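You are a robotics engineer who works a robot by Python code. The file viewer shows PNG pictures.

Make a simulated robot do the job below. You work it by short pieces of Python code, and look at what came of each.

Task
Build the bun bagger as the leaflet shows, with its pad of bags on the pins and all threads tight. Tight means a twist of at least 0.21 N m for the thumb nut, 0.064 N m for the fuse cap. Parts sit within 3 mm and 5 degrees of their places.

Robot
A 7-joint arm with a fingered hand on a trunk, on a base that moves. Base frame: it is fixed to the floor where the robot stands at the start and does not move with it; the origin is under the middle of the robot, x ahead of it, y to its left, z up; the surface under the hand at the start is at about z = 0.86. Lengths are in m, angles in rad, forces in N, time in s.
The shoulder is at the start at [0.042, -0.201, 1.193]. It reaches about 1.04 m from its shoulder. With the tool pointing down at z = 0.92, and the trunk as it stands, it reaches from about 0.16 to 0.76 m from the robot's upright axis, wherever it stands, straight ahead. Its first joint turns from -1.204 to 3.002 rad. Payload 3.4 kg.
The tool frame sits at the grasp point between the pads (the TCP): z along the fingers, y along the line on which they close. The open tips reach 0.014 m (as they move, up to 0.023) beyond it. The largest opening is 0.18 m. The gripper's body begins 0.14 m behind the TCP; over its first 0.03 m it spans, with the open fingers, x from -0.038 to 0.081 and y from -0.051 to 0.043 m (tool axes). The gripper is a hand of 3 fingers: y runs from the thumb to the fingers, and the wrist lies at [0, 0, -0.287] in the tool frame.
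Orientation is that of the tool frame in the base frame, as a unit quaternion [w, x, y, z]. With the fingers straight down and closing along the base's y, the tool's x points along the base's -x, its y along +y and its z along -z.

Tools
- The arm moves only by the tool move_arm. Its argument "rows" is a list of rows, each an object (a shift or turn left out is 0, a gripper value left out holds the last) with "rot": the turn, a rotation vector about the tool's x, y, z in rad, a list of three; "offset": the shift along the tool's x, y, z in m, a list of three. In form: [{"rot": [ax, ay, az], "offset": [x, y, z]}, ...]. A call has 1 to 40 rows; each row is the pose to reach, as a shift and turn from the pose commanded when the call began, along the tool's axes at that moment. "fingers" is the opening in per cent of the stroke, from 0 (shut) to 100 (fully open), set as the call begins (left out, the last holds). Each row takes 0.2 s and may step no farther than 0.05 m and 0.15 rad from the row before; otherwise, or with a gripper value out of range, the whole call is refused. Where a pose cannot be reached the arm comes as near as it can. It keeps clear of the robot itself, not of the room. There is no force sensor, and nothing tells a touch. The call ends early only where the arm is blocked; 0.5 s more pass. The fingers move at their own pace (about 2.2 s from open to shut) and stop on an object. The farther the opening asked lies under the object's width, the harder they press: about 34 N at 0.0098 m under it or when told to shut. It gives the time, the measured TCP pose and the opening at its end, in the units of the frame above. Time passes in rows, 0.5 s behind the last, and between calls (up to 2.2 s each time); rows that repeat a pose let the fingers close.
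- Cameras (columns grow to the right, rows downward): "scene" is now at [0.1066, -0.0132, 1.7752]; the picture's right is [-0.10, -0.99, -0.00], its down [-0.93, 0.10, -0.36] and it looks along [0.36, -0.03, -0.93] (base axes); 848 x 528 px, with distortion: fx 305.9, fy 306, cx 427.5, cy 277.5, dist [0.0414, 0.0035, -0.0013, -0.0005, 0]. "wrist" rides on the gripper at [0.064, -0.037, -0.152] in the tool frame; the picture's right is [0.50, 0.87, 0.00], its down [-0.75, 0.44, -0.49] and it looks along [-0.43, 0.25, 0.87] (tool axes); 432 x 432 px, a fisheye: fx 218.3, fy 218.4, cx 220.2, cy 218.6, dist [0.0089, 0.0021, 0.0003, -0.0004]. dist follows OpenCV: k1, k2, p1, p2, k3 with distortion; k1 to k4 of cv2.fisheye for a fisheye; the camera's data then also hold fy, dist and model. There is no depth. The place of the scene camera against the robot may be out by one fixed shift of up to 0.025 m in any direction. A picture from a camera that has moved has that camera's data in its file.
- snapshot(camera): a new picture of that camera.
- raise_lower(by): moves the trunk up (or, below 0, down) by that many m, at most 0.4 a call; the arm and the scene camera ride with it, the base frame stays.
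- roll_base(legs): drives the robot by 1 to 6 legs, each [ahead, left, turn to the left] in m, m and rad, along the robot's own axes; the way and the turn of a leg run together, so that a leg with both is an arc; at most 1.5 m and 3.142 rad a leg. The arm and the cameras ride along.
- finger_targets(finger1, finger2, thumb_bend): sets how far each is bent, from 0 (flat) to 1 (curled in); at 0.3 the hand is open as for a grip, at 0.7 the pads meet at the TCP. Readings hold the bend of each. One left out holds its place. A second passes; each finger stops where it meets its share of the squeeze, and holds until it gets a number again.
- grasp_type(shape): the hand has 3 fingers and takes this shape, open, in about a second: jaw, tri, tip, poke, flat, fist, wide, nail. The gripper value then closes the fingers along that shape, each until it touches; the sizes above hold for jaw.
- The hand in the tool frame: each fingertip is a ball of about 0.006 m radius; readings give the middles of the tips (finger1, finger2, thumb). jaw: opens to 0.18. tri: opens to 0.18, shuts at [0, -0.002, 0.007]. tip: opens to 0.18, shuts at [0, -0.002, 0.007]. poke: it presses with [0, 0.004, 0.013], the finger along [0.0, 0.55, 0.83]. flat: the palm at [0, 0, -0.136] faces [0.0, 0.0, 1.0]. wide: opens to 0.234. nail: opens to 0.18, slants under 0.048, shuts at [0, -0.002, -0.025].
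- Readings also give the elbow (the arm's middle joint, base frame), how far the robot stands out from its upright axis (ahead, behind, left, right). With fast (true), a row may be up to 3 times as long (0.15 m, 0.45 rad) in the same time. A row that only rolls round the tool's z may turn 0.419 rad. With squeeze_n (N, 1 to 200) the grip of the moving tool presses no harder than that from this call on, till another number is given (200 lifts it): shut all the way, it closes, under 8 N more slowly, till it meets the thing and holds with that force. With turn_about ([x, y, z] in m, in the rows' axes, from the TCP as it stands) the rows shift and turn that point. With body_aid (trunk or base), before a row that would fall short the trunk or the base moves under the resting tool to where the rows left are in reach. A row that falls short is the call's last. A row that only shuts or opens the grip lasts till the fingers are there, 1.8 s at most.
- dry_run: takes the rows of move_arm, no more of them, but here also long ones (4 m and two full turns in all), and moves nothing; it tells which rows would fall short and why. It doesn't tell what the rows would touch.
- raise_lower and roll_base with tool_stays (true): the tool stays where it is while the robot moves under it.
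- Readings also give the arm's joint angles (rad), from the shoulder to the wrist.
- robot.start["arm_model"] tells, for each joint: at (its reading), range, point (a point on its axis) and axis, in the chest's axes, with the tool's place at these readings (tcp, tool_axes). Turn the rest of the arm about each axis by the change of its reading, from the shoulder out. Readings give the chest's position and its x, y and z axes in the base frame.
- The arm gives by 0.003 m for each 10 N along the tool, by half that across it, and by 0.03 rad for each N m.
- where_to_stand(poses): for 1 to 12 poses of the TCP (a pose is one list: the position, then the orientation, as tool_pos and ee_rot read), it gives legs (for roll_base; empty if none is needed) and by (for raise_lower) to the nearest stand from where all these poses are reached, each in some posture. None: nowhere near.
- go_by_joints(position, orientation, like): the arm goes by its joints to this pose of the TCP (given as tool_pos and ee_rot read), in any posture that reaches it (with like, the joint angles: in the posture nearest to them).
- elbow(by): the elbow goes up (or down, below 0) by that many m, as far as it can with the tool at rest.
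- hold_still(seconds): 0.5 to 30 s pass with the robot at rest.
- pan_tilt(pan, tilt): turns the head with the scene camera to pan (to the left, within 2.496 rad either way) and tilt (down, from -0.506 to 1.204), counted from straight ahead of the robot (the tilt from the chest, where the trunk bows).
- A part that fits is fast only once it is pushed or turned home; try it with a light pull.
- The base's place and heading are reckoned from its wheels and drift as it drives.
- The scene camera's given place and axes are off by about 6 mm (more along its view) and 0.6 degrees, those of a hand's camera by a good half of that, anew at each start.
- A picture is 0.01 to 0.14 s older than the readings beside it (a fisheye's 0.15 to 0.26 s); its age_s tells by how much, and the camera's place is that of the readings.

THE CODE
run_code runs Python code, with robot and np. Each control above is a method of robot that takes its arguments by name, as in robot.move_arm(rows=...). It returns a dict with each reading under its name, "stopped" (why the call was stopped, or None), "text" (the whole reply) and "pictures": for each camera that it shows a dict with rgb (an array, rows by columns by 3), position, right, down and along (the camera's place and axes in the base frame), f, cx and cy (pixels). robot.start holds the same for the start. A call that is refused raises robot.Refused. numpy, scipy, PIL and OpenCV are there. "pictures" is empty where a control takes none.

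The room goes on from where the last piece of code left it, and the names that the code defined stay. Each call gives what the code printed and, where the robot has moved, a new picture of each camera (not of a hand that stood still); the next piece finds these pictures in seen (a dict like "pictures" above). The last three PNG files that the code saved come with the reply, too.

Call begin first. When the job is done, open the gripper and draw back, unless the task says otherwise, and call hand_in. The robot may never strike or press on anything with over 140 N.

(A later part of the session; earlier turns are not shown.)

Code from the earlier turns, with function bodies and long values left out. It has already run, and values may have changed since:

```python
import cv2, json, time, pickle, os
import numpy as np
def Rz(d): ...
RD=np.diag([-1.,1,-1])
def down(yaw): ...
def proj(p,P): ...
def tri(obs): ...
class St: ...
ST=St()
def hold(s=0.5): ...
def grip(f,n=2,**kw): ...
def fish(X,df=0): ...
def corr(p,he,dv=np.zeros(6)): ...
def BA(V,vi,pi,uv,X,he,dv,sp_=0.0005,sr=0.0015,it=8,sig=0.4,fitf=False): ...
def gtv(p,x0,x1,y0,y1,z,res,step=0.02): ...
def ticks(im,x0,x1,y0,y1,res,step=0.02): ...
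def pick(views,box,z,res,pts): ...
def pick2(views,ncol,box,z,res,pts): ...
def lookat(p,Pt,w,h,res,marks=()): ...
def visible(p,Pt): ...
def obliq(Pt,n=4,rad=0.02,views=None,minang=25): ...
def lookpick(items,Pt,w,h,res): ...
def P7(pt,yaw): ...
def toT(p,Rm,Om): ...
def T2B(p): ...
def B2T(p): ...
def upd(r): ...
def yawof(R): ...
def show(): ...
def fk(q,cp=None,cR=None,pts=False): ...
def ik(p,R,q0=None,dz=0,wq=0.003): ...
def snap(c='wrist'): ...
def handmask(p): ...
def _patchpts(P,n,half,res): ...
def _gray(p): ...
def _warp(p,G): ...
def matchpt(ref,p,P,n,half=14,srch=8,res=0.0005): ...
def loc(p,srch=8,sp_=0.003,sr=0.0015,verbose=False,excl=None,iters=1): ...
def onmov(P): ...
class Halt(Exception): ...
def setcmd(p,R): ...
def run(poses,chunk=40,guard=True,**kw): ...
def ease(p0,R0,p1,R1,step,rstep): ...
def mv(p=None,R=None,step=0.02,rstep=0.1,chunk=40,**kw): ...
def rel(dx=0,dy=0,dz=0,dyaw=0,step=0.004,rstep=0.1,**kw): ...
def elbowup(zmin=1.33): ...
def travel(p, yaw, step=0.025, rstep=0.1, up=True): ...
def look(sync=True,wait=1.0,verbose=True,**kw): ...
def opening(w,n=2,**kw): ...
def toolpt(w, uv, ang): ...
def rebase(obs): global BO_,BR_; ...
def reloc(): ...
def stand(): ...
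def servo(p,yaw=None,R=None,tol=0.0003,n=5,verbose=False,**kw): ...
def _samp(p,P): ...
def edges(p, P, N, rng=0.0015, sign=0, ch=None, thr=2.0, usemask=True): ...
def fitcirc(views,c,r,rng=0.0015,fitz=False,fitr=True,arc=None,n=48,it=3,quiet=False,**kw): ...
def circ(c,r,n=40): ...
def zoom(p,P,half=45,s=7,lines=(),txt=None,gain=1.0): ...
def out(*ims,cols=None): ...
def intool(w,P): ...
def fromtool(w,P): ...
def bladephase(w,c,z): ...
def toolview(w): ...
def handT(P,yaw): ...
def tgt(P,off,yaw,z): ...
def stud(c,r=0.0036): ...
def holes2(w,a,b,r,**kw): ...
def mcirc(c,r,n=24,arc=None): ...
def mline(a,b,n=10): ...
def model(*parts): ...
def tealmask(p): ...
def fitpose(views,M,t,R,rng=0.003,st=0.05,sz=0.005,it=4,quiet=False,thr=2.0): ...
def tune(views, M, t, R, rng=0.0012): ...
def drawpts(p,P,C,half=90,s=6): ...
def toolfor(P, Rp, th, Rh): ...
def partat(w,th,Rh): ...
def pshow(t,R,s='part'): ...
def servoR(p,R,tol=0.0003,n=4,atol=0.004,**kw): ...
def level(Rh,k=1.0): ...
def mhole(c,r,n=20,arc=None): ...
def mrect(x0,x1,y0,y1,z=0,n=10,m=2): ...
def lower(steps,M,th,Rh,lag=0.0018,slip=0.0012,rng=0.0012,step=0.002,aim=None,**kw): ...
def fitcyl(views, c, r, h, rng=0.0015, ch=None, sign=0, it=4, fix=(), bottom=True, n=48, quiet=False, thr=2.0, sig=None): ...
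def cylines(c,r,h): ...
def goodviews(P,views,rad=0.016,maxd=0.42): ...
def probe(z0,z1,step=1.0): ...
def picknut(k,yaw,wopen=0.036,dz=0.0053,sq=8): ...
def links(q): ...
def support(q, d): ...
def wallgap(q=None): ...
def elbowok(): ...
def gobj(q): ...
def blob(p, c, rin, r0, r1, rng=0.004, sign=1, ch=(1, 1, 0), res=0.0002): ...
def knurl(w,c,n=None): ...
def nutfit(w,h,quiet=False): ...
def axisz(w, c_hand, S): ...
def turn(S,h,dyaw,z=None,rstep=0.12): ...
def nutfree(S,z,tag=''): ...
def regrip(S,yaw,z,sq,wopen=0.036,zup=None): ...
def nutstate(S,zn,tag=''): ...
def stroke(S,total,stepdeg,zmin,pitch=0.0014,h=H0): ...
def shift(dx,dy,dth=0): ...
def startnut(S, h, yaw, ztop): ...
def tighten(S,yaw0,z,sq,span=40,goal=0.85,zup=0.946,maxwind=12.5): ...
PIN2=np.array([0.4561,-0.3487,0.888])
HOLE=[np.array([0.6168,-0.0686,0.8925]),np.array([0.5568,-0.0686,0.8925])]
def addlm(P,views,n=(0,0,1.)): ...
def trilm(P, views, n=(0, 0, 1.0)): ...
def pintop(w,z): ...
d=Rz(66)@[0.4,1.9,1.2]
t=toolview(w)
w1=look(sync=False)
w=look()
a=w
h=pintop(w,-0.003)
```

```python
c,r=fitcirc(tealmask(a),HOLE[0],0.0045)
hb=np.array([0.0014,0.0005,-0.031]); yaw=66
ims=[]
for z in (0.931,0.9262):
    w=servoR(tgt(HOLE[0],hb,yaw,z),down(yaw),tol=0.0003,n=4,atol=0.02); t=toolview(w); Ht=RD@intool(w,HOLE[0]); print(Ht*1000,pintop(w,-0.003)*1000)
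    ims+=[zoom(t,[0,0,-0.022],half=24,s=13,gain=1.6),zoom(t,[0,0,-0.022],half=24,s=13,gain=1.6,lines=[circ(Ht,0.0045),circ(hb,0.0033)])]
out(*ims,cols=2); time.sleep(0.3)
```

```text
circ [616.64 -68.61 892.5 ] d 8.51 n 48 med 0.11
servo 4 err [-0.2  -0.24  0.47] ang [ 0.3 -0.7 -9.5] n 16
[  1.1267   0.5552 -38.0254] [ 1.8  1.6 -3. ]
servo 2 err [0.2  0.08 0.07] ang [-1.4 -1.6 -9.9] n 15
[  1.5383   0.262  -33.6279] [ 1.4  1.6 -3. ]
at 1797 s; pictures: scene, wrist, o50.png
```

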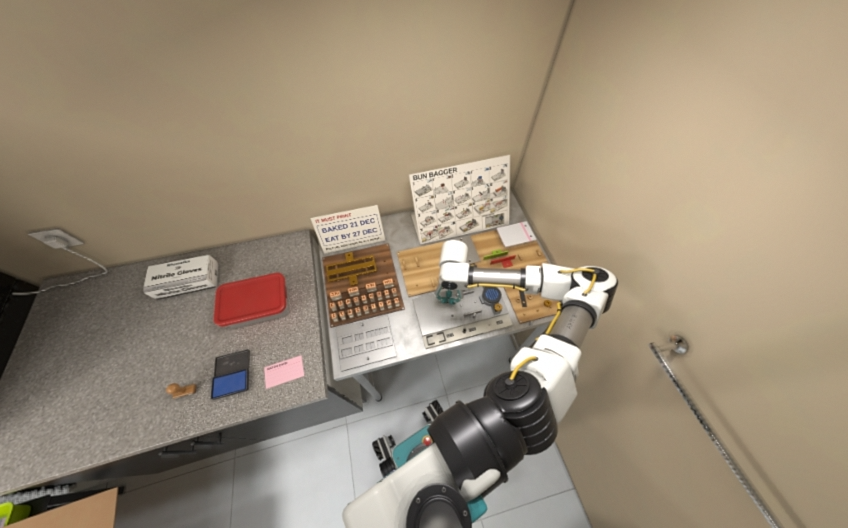

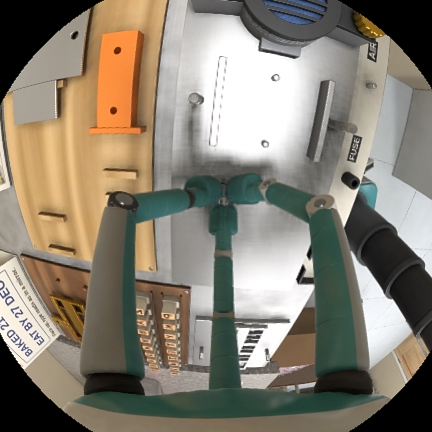

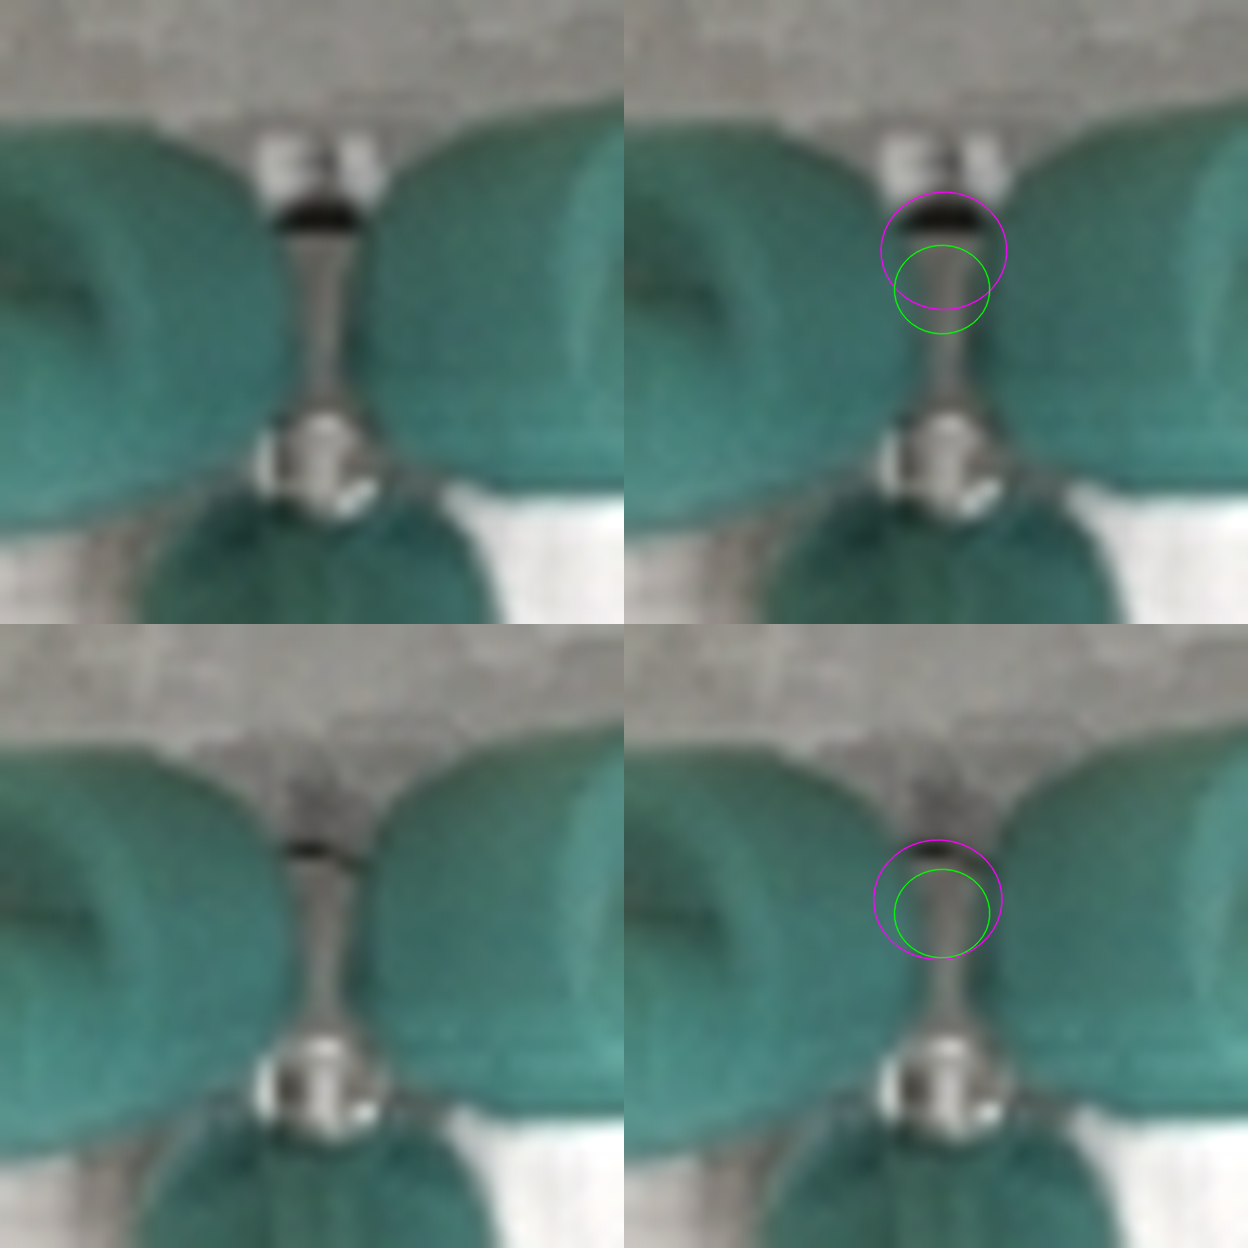

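```python
ims=[]
rel(dy=0.3,dz=-2,step=0.001)
for k in range(6):
    w=look(sync=False,verbose=False,wait=0.7); t=toolview(w); Ht=RD@intool(w,HOLE[0]); L=w['tp'][2]-ST.cp_[2]
    print('z %.1f lag %.1f'%(w['tp'][2]*1000,L*1000),'hole in tool',(Ht*1000).round(1),'top',pintop(w,-0.003)*1000,ST.w)
    ims.append(zoom(t,[0,0,-0.018],half=22,s=10,gain=1.6))
    if L>0.0013 or k==5: break
    rel(dz=-1.2,step=0.001)
out(*ims,cols=3); time.sleep(0.3)
```

```text
z 924.7 lag 0.6 hole in tool [  1.6   0.4 -32.2] top [ 1.4  1.4 -3. ] 0.0055
z 923.4 lag 0.5 hole in tool [  1.5   1.1 -30.9] top [ 1.4  1.8 -3. ] 0.0055
z 922.9 lag 1.2 hole in tool [  2.1   0.8 -30.4] top [ 1.4  1.8 -3. ] 0.0055
z 921.7 lag 1.1 hole in tool [  1.5   1.4 -29.2] top [ 1.4  2.  -3. ] 0.0055
z 921.2 lag 1.9 hole in tool [  2.    0.6 -28.7] top [ 2.2  1.  -3. ] 0.0055
at 1804 s; pictures: scene, wrist, o51.png
```

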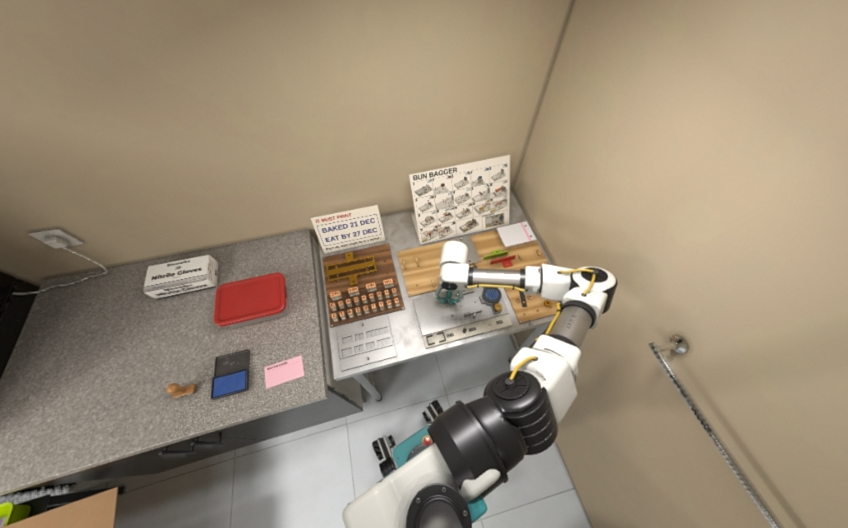

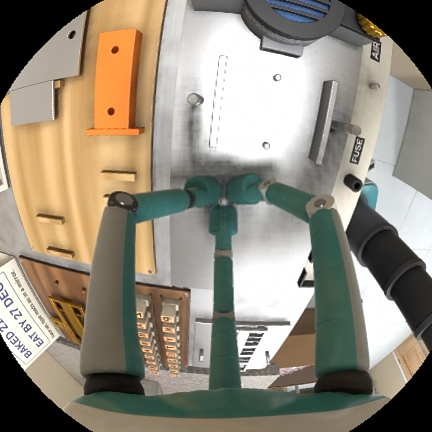

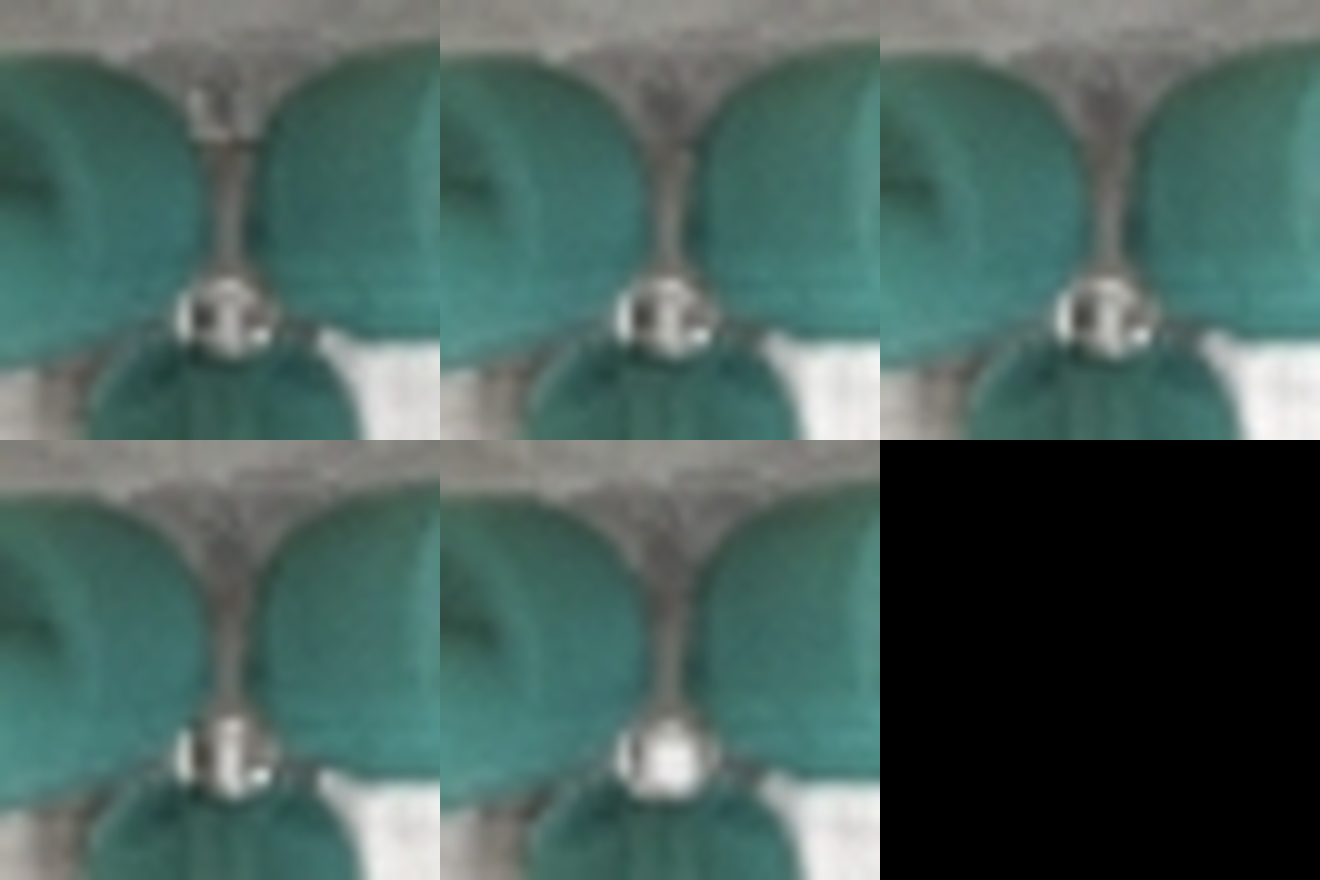

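```python
def pinpush(H,n,dz=2,lagmax=0.003,zmin=0.9085):
    ims=[]
    for k in range(n):
        rel(dz=-dz,step=0.002)
        w=look(sync=False,verbose=False,wait=0.7); t=toolview(w); Ht=RD@intool(w,H); L=w['tp'][2]-ST.cp_[2]
        print('z %.1f lag %.1f'%(w['tp'][2]*1000,L*1000),'hole in tool',(Ht*1000).round(1),'top',pintop(w,-0.003)*1000,ST.w)
        ims.append(zoom(t,[0,0,-0.015],half=22,s=9,gain=1.6))
        if L>lagmax or w['tp'][2]<zmin: break
    out(*ims,cols=4); time.sleep(0.3); return w
w=pinpush(HOLE[0],4)
```

```text
z 918.4 lag 1.1 hole in tool [  2.2   0.9 -25.9] top [ 1.6  1.8 -3. ] 0.0057
z 917.4 lag 2.1 hole in tool [  2.4   0.6 -24.9] top [ 1.4  1.2 -3. ] 0.0047
z 916.0 lag 2.7 hole in tool [  1.8   1.  -23.5] top [ 1.2  1.4 -3. ] 0.0042
z 915.2 lag 3.9 hole in tool [  1.8   0.9 -22.7] top [ 1.6  1.6 -3. ] 0.0044
at 1809 s; pictures: scene, wrist, o52.png
```

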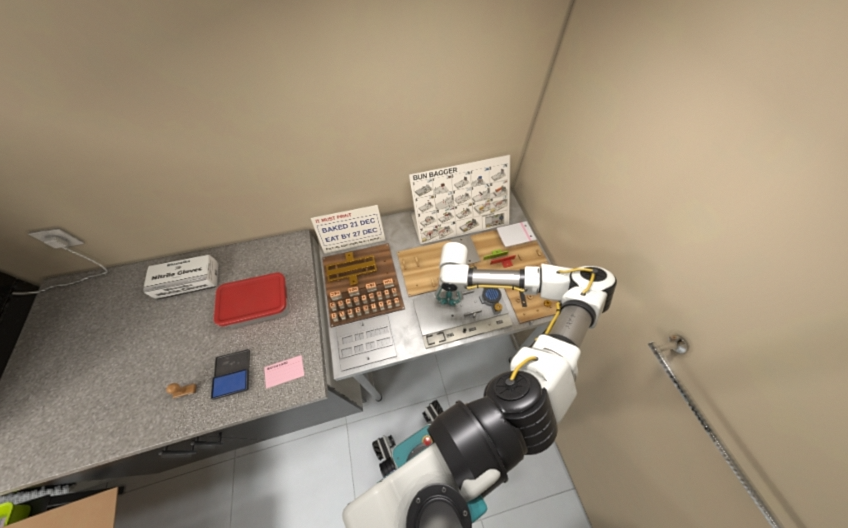

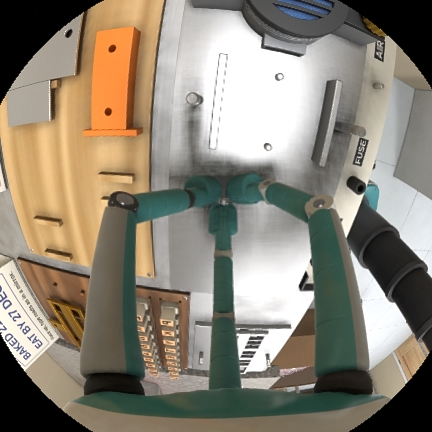

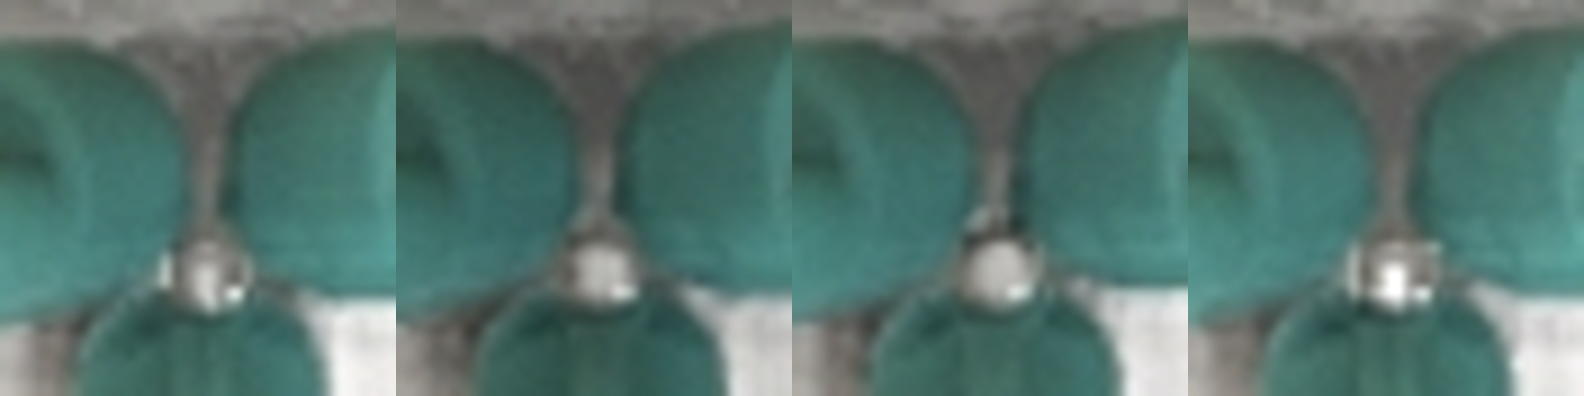

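```python
grip(0,n=1,squeeze_n=16); hold(1.0); print(ST.w)
w=pinpush(HOLE[0],4,dz=1.5,lagmax=0.007)
```

```text
0.0056
z 913.5 lag 3.7 hole in tool [  1.9   0.8 -21. ] top [ 2.6  2.6 -3. ] 0.0058
z 913.1 lag 4.7 hole in tool [  1.8   1.6 -20.6] top [ 2.6  2.4 -3. ] 0.0055
z 912.4 lag 5.6 hole in tool [  1.7   1.6 -19.9] top [ 3.   2.4 -3. ] 0.0054
z 909.7 lag 4.4 hole in tool [  1.6   1.5 -17.2] top [ 3.   2.4 -3. ] 0.0054
at 1816 s; pictures: scene, wrist, o53.png
```

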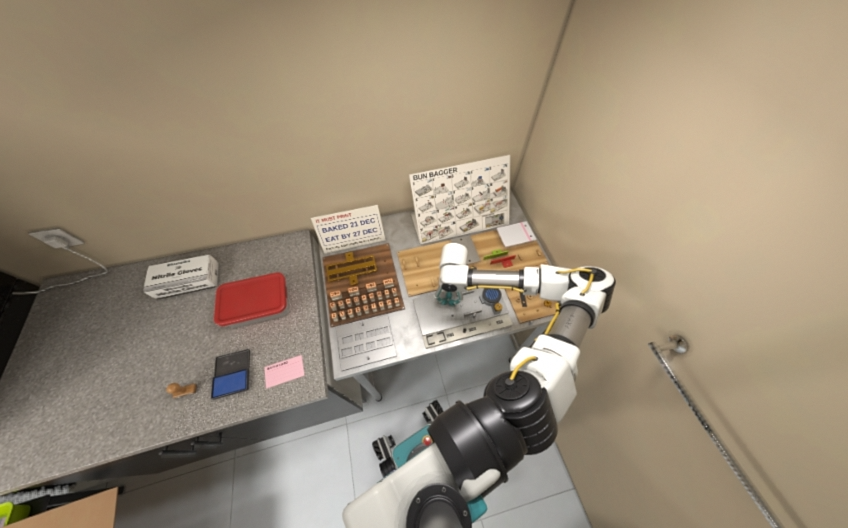

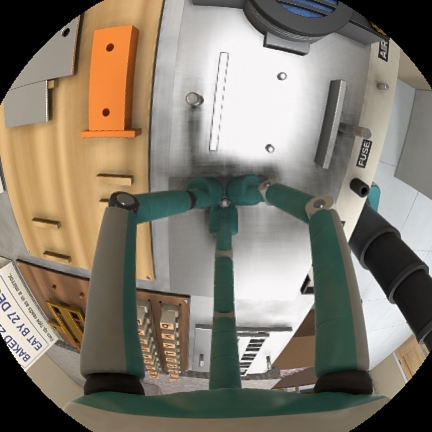

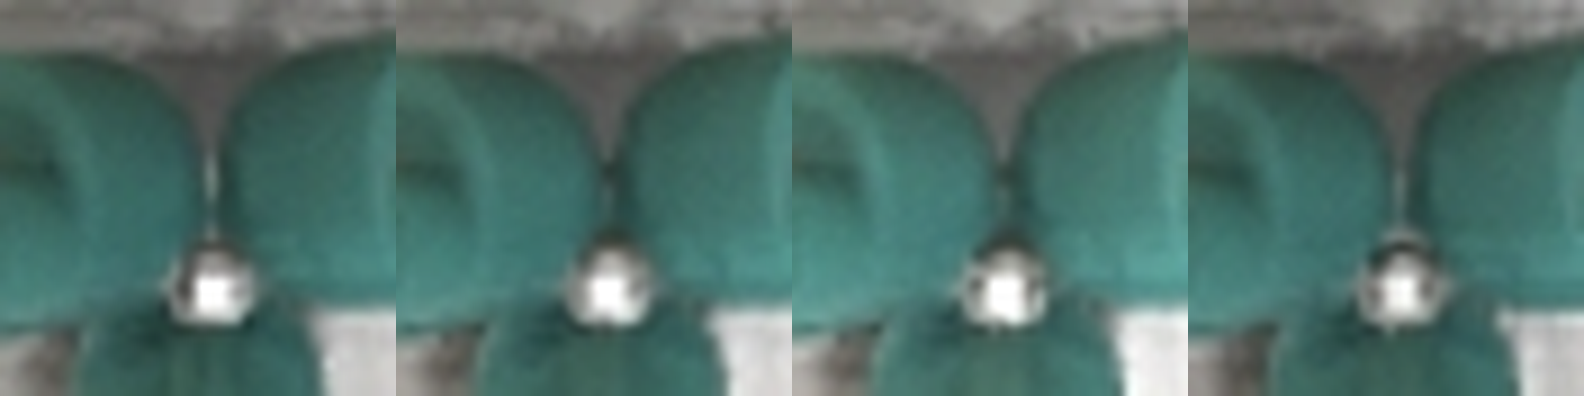

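```python
w=pinpush(HOLE[0],2,dz=1.3,lagmax=0.0068,zmin=0.908)
L=w['tp'][2]-ST.cp_[2]; rel(dz=L*1000-0.8,step=0.002); opening(0.026,n=1); hold(0.8)
rel(dz=18,step=0.006); V=[look()]
for p,y in (([0.60,-0.05,0.935],0),([0.63,-0.06,0.935],-70),([0.60,-0.07,0.935],-140)):
    mv([ST.cp_[0],ST.cp_[1],0.95],step=0.015); travel([p[0],p[1],0.95],y); V.append(look())
def pinmeas(V,H,z=0.908):
    ob=[(v,proj(v,blob(v,[H[0],H[1],z],0.003,0.0045,0.007,sign=-1,ch=(1,1,1),rng=0.003))) for v in V]; print(tri(ob))
    c,r,h=fitcyl(V,[H[0],H[1],z],0.004,z-0.8925,fix='r'); return c
c=pinmeas(V,HOLE[0])
out(*[zoom(v,c-[0,0,0.007],half=18,s=10,lines=L_) for L_ in ([],cylines(c,0.004,c[2]-0.8925)) for v in V],cols=4); time.sleep(0.3)
```

```text
z 908.4 lag 4.3 hole in tool [  1.7   1.4 -15.9] top [ 2.4  3.2 -3. ] 0.0054
z 908.2 lag 5.4 hole in tool [  1.1   1.6 -15.7] top [ 3.   2.6 -3. ] 0.005
vis [616.52 -70.2  924.91] yaw 66.54 tilt [0.1 0.2] n 17 | vis-cmd [ 0.04 -0.34 -0.46] vis-cam [0.2 1.  0.8] w 0.0257
vis [600.66 -50.25 950.9 ] yaw -0.09 tilt [-5.9 -1. ] n 27 | vis-cmd [ 0.66 -0.25  0.9 ] vis-cam [0.7 1.4 1.1] w 0.0257
vis [629.5  -59.43 949.73] yaw -70.10 tilt [0.8 2.7] n 41 | vis-cmd [-0.5   0.57 -0.27] vis-cam [0.2 0.2 0.8] w 0.0257
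vis [600.08 -69.94 951.2 ] yaw -139.93 tilt [ 0.7 -2. ] n 13 | vis-cmd [0.08 0.06 1.2 ] vis-cam [-0.6 -0.1  0.4] w 0.0257
(array([ 0.6178, -0.0684,  0.9028]), [1.25, 3.27, 3.98, 2.89])
cyl [616.98 -69.27 908.91] d 8.00 h 19.97 n 71 med 0.22 sd [0.08 0.12 0.38 0.01 0.64]
at 1841 s; pictures: scene, wrist, o54.png, o55.png
```

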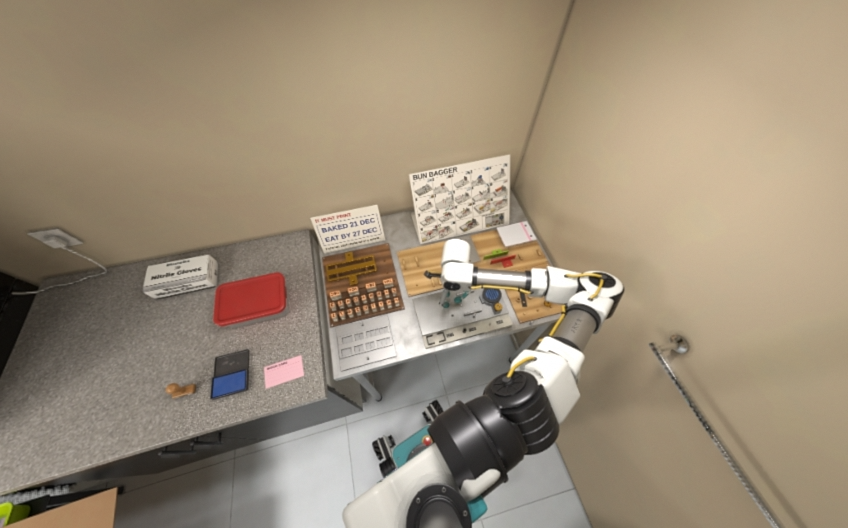

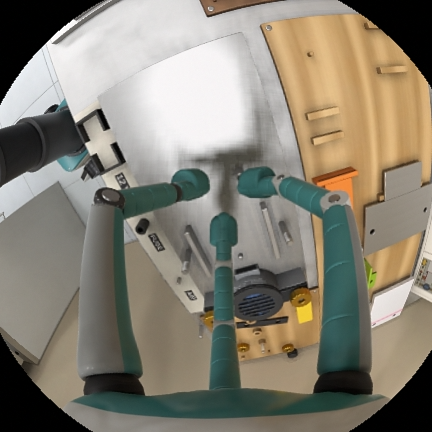

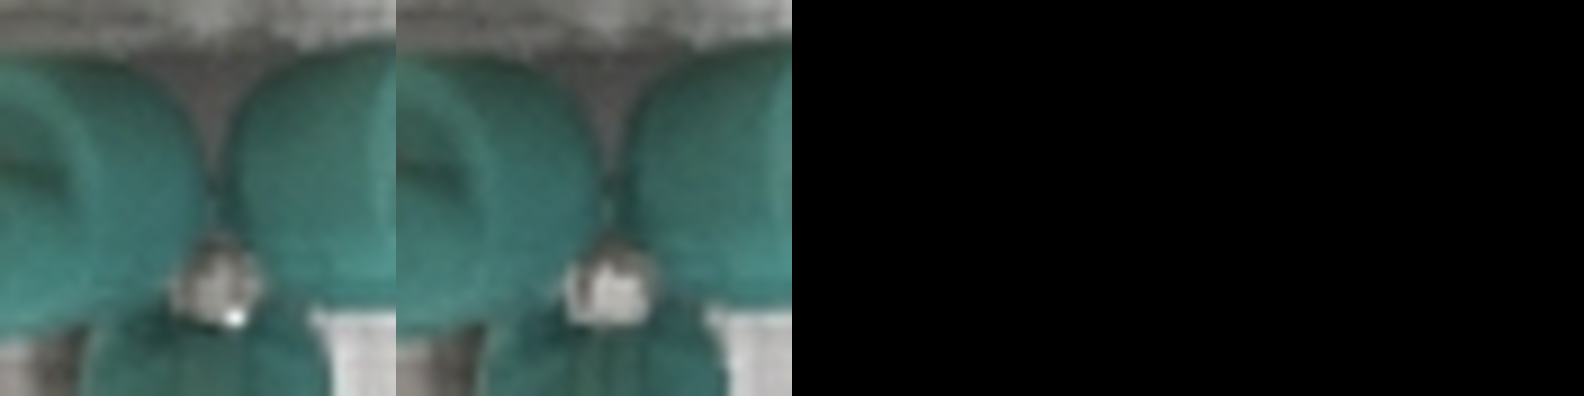

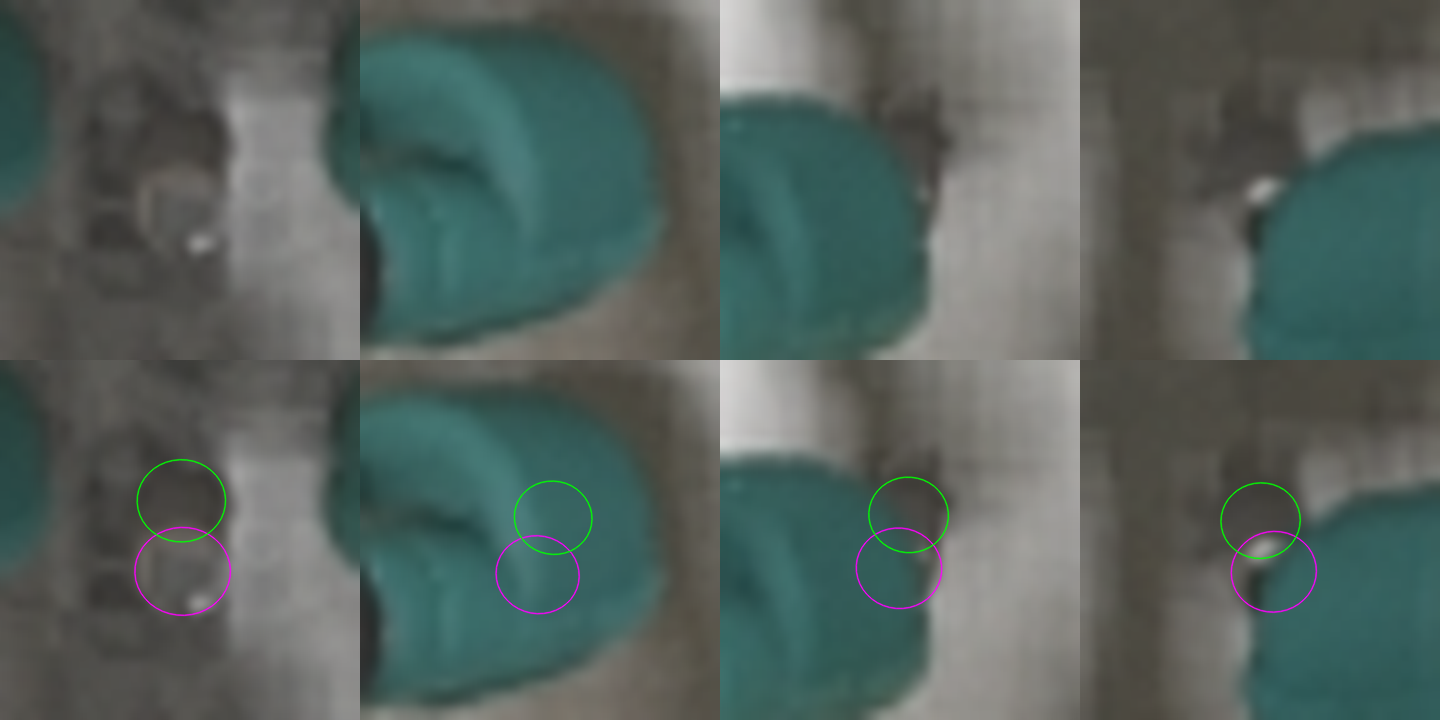

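```python
def presstop(P,yaw,zc,lagmax=0.009,hoff=(0.0012,0.0005,0),step=1.5,nmax=12):
    w=servoR(tgt(P,np.array(hoff),yaw,zc+0.004),down(yaw),tol=0.0005,n=2,atol=0.03); log=[]
    for k in range(nmax):
        rel(dz=-step,step=0.002); w=look(sync=False,verbose=False,wait=0.6); L=w['tp'][2]-ST.cp_[2]; log.append((round(float(w['tp'][2]*1000),1),round(float(L*1000),1),round(ST.w*1000,1),w['nl']))
        if L>lagmax or ST.w>0.004: break
    print('(z,lag,w,n)',log); mv([ST.cp_[0],ST.cp_[1],zc+0.008],step=0.004); return w
grip(0,n=2,squeeze_n=30); travel([HOLE[0][0],HOLE[0][1],0.945],-30); w=look(); mv([HOLE[0][0],HOLE[0][1],0.93],step=0.006)
w=presstop(HOLE[0],-30,0.9223)
```

```text
vis [616.43 -69.07 943.86] yaw -30.40 tilt [6.3 1.2] n 29 | vis-cmd [-0.37 -0.47 -1.14] vis-cam [-0.4 -0.1  1.4] w 0.0
servo 2 err [-0.19 -0.12 -0.02] ang [-1.1  5.7  6.9] n 30
(z,lag,w,n) [(924.7, -0.1, 0.0, 30), (923.3, 0.0, 0.0, 29), (922.8, 1.0, 0.0, 30), (922.4, 2.0, 0.0, 30), (921.9, 3.1, 0.0, 29), (920.4, 3.1, 0.0, 28), (921.2, 5.4, 0.0, 29), (921.2, 6.9, 0.0, 27), (920.7, 7.9, 0.0, 27), (920.4, 9.1, 0.0, 29)]
at 1871 s; pictures: scene, wrist
```

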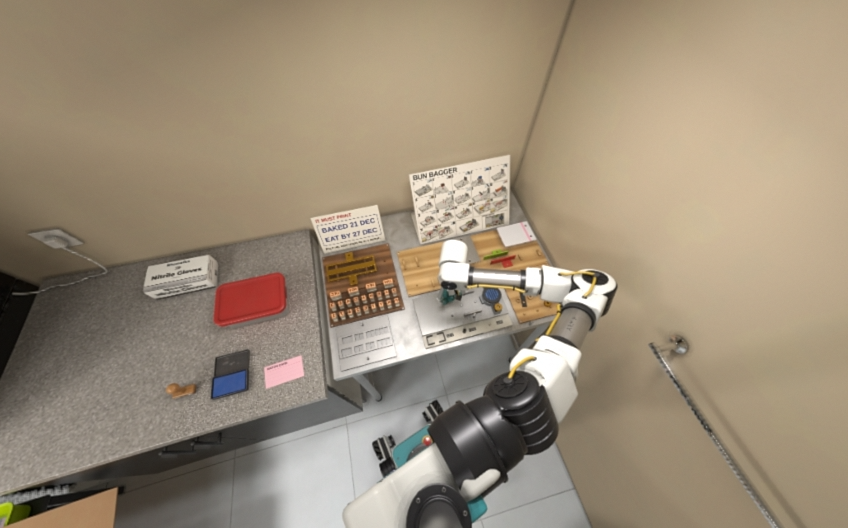

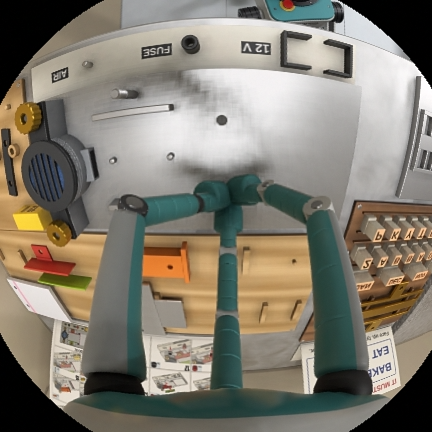

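```python
w=presstop(HOLE[0],-30,0.9215,lagmax=0.004,step=1.0)
mv([ST.cp_[0],ST.cp_[1],0.945],step=0.01); opening(0.09,n=2)
V=[]
for y in (-30,30):
    travel([0.587,-0.0686,0.945],y); V.append(look())
travel([0.575,-0.0686,0.935],90); V.append(look())
out(*[zoom(v,H+[0,0,0.004],half=16,s=11,lines=L_,gain=1.3) for H,L_ in ((HOLE[0],[]),(HOLE[0],cylines(HOLE[0]+[0,0,0.016],0.004,0.016)),(HOLE[1],[]),(HOLE[1],cylines(HOLE[1],0.0042,0.012))) for v in V],cols=3); time.sleep(0.3)
```

```text
servo 2 err [-0.66 -0.29 -0.27] ang [-1.   5.4  7.1] n 29
(z,lag,w,n) [(924.9, 0.2, 0.0, 29), (923.6, -0.2, 0.0, 29), (922.1, -0.7, 0.0, 29), (920.9, -0.9, 0.0, 30), (920.4, -0.3, 0.0, 28), (919.0, -0.7, 0.0, 29), (919.0, 0.3, 0.0, 28), (918.6, 0.8, 0.0, 27), (918.2, 1.5, 0.0, 29), (918.2, 2.4, 0.0, 28), (918.0, 3.2, 0.0, 28), (916.8, 3.1, 0.0, 28)]
vis [586.09 -69.71 944.6 ] yaw -29.80 tilt [-7.  -4.1] n 20 | vis-cmd [-0.91 -1.11 -0.4 ] vis-cam [-0.8  0.   0.9] w 0.0894
vis [587.19 -67.57 944.39] yaw 30.09 tilt [3.  0.6] n 14 | vis-cmd [ 0.19  1.03 -0.61] vis-cam [ 0.3 -0.1  1. ] w 0.0894
vis [575.71 -69.57 935.77] yaw 89.85 tilt [-1.4  5.2] n 14 | vis-cmd [ 0.71 -0.97  0.77] vis-cam [-0.6  0.6 -1.2] w 0.0894
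at 1924 s; pictures: scene, wrist, o56.png
```

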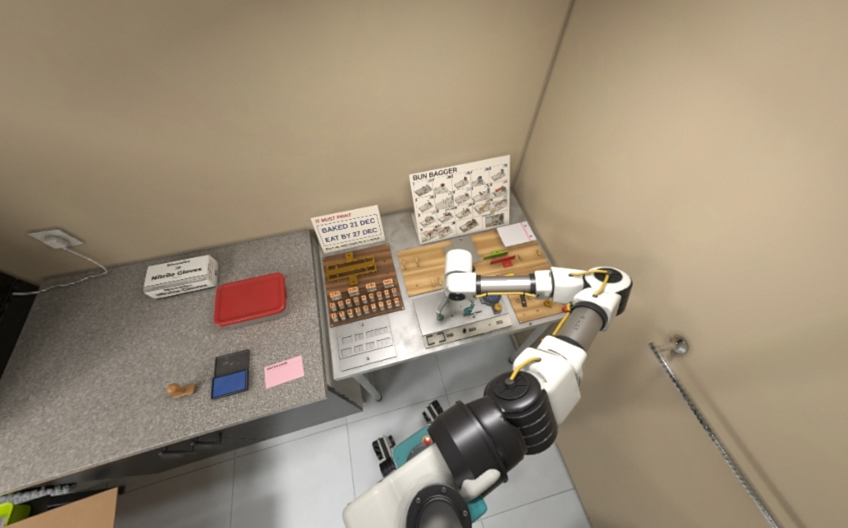

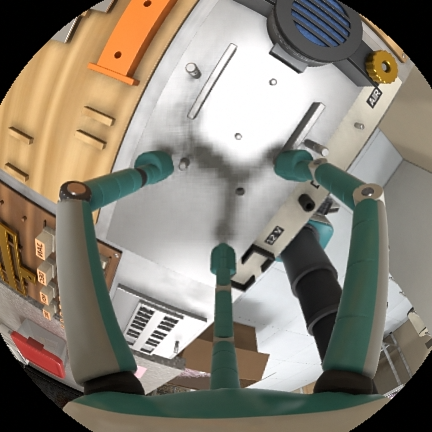

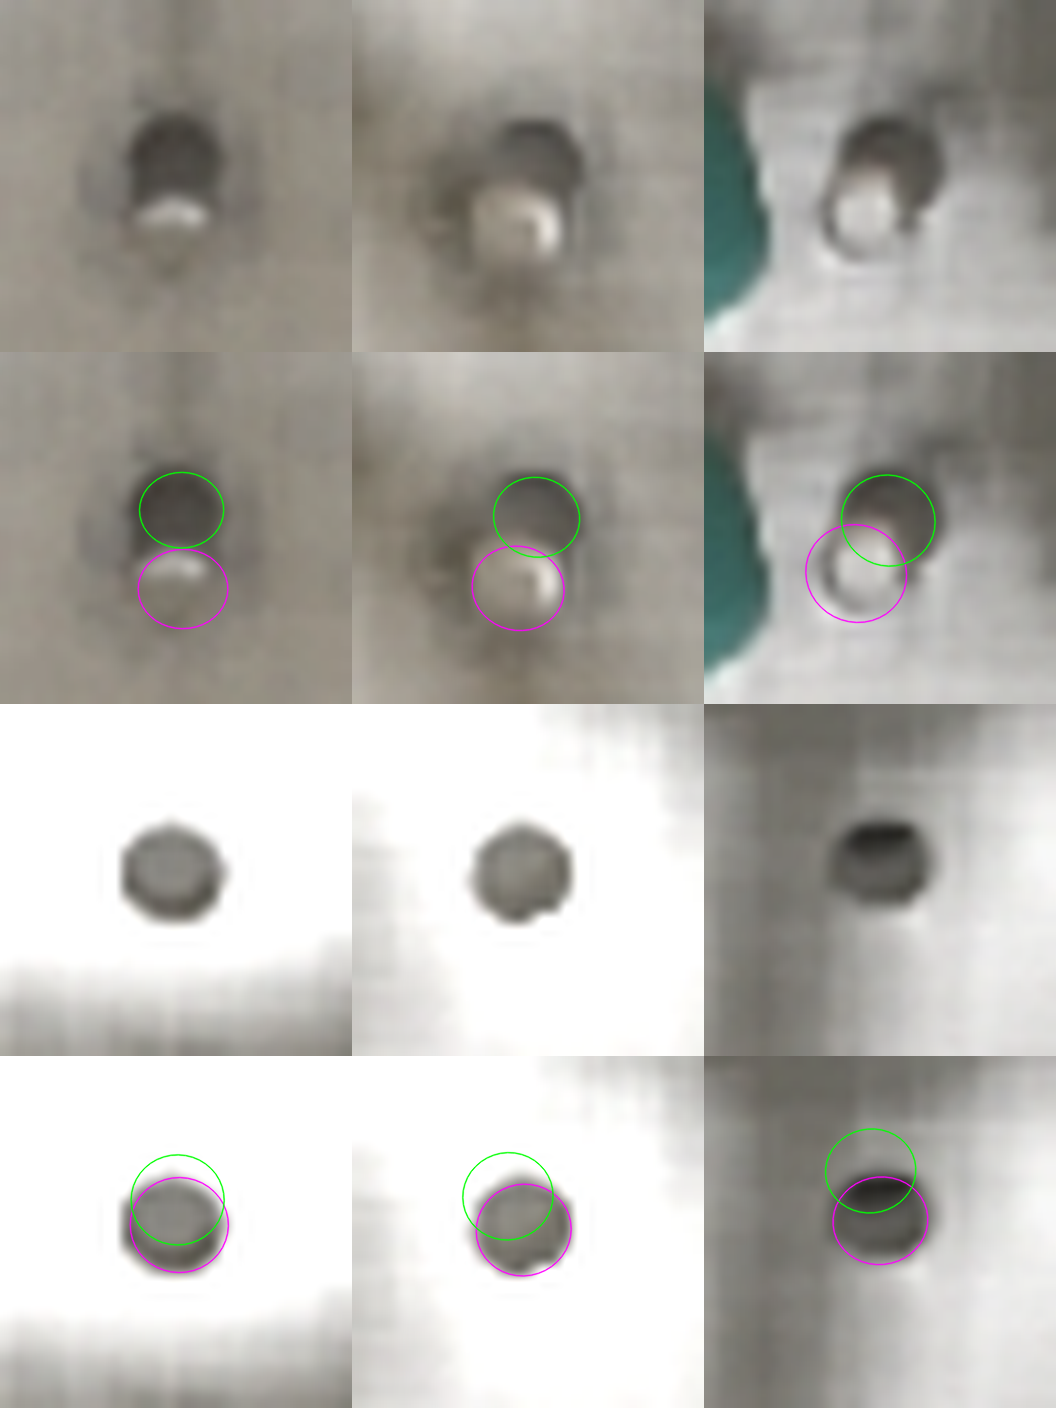

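```python
mv([ST.cp_[0],ST.cp_[1],0.985],step=0.015); opening(0.024,n=1); yaw=-130
travel([0.47,-0.20,0.985],-30); travel([PIN2[0],PIN2[1],0.975],yaw); w=look()
hp=np.array([0.0014,0.0004,0])
mv(tgt(PIN2,hp,yaw,0.915),step=0.012); w=look()
w=servoR(tgt(PIN2,hp,yaw,0.908),down(yaw),tol=0.0004,n=3,atol=0.02); a=w
mv(tgt(PIN2,hp,yaw,0.891),step=0.005)
w=servoR(tgt(PIN2,hp,yaw,0.891),down(yaw),tol=0.0003,n=3,atol=0.02)
opening(0.015,n=1); hold(1.0); w=look(sync=False); print(pintop(w,-0.003)*1000,wallgap()); show()
out(*[zoom(v,PIN2-[0,0,0.005],half=40,s=8,lines=cylines(PIN2,0.004,0.028)) for v in (a,w)]); time.sleep(0.3)
```

```text
vis [ 456.96 -346.24  975.57] yaw -129.76 tilt [-0.8  2.4] n 8 | vis-cmd [0.86 2.46 0.57] vis-cam [-0.3 -0.2 -0.7] w 0.0233
vis [ 456.64 -348.55  915.32] yaw -129.75 tilt [-1.8  0.6] n 12 | vis-cmd [-0.05 -1.18  0.32] vis-cam [-1.6  0.5 -0.4] w 0.0233
servo 2 err [-0.29  0.26  0.05] ang [-0.3 -0.6 -4.6] n 9
servo 3 err [-0.54  0.61  0.21] ang [ 0.7 -1.5 -5.1] n 8
vis [ 457.24 -347.99  890.81] yaw -129.71 tilt [-1.5 -0.7] n 8 | vis-cmd [ 0.01 -0.01  0.02] vis-cam [ 0.   0.5 -0.3] w 0.0142
[ 0.  -1.2 -3. ] (np.float64(0.06408184801250272), 'elbow')
p [ 457.9 -350.   889. ] yaw -129.6 z [-0.001  0.002 -1.   ] w 0.0142 q [ 0.81  1.89 -1.66  2.14  1.25 -0.77  1.35] elb [ 0.207 -0.412  1.445] trunk [-0.492, 0.05] t 1956.3
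at 1956 s; pictures: scene, wrist, o57.png
```

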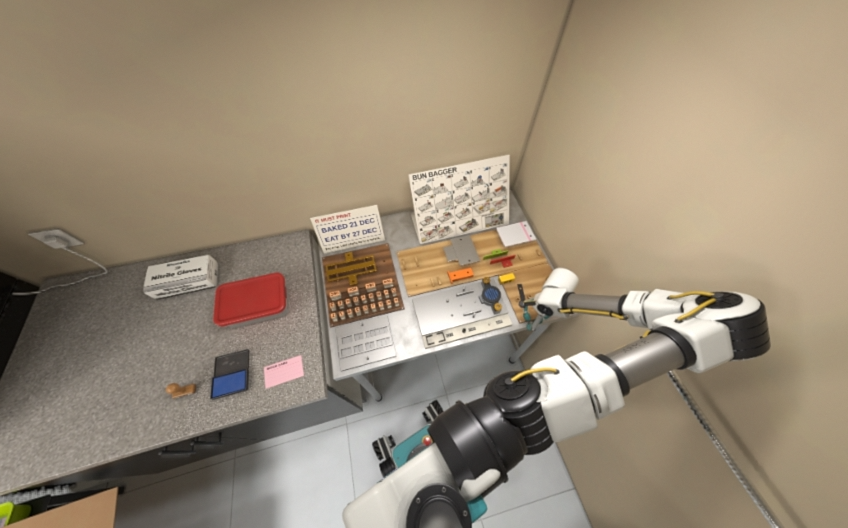

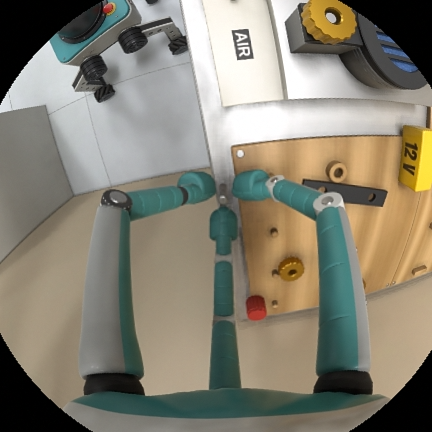

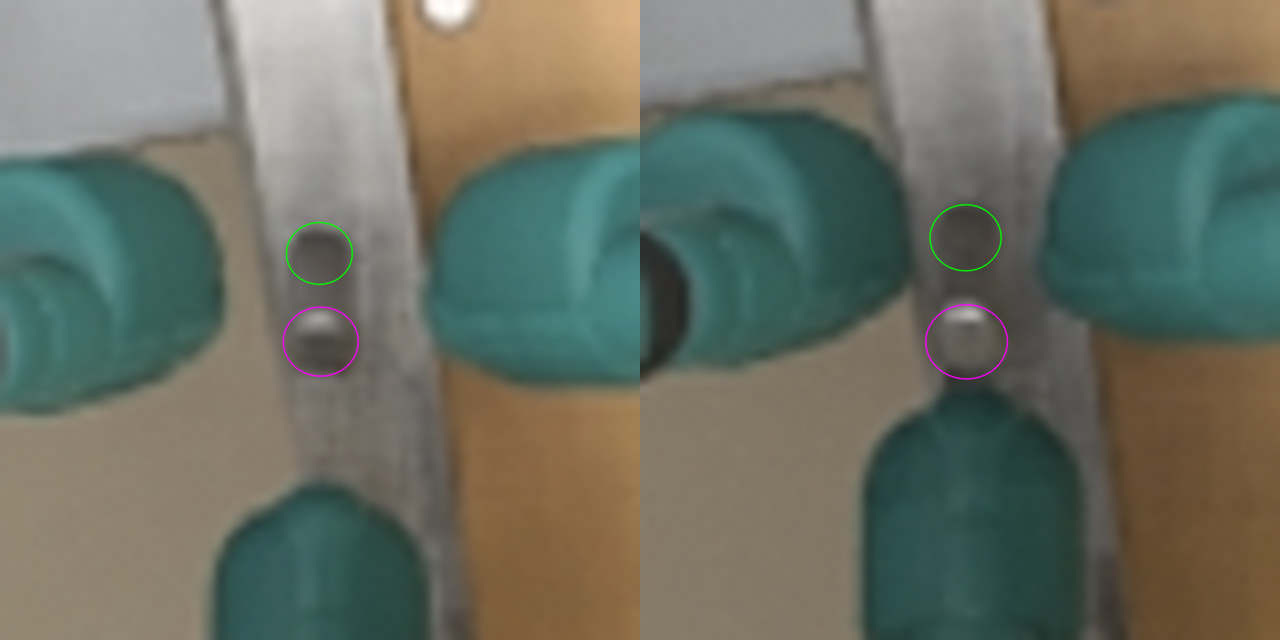

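```python
rel(dx=-1.0,dy=0.3); w0=look(sync=False); hb0=RD@intool(w0,PIN2-[0,0,0.028]); print('base in tool',hb0*1000)
grip(0,n=1,squeeze_n=5); hold(1.5); print(ST.w,ST.tips*1000); w1=look(sync=False)
rel(dz=8,step=0.004); rel(dz=22,step=0.008); w=look(sync=False); print(ST.w)
h=pintop(w,-0.003); print(h*1000,pintop(w1,-0.003)*1000)
out(*[zoom(toolview(v),[0,0,-0.012],half=28,s=9,gain=1.3,lines=cylines(hb0+[0,0,0.028],0.004,0.028)) for v in (w0,w1,w)]); time.sleep(0.3)
```

```text
vis [ 456.08 -347.37  890.4 ] yaw -129.72 tilt [-1.4 -1.1] n 8 | vis-cmd [-0.15  0.31 -0.38] vis-cam [-1.7  1.  -0.6] w 0.0142
base in tool [  0.9551   0.8758 -30.4062]
0.0045 [[ 7.4  4.7  6.8]
 [-7.3  4.1  7.1]
 [ 0.3 -6.7  7. ]]
vis [ 456.28 -347.17  890.67] yaw -129.72 tilt [-1.4 -1. ] n 9 | vis-cmd [ 0.04  0.51 -0.11] vis-cam [-1.7  1.  -0.5] w 0.0044
vis [ 455.25 -347.85  920.91] yaw -129.75 tilt [-0.4  0.9] n 10 | vis-cmd [-0.99 -0.16  0.13] vis-cam [-0.4  0.2 -1.2] w 0.0035
0.0035
[ 0.4  0.2 -3. ] [ 0.6  0.4 -3. ]
at 1965 s; pictures: scene, wrist, o58.png
```

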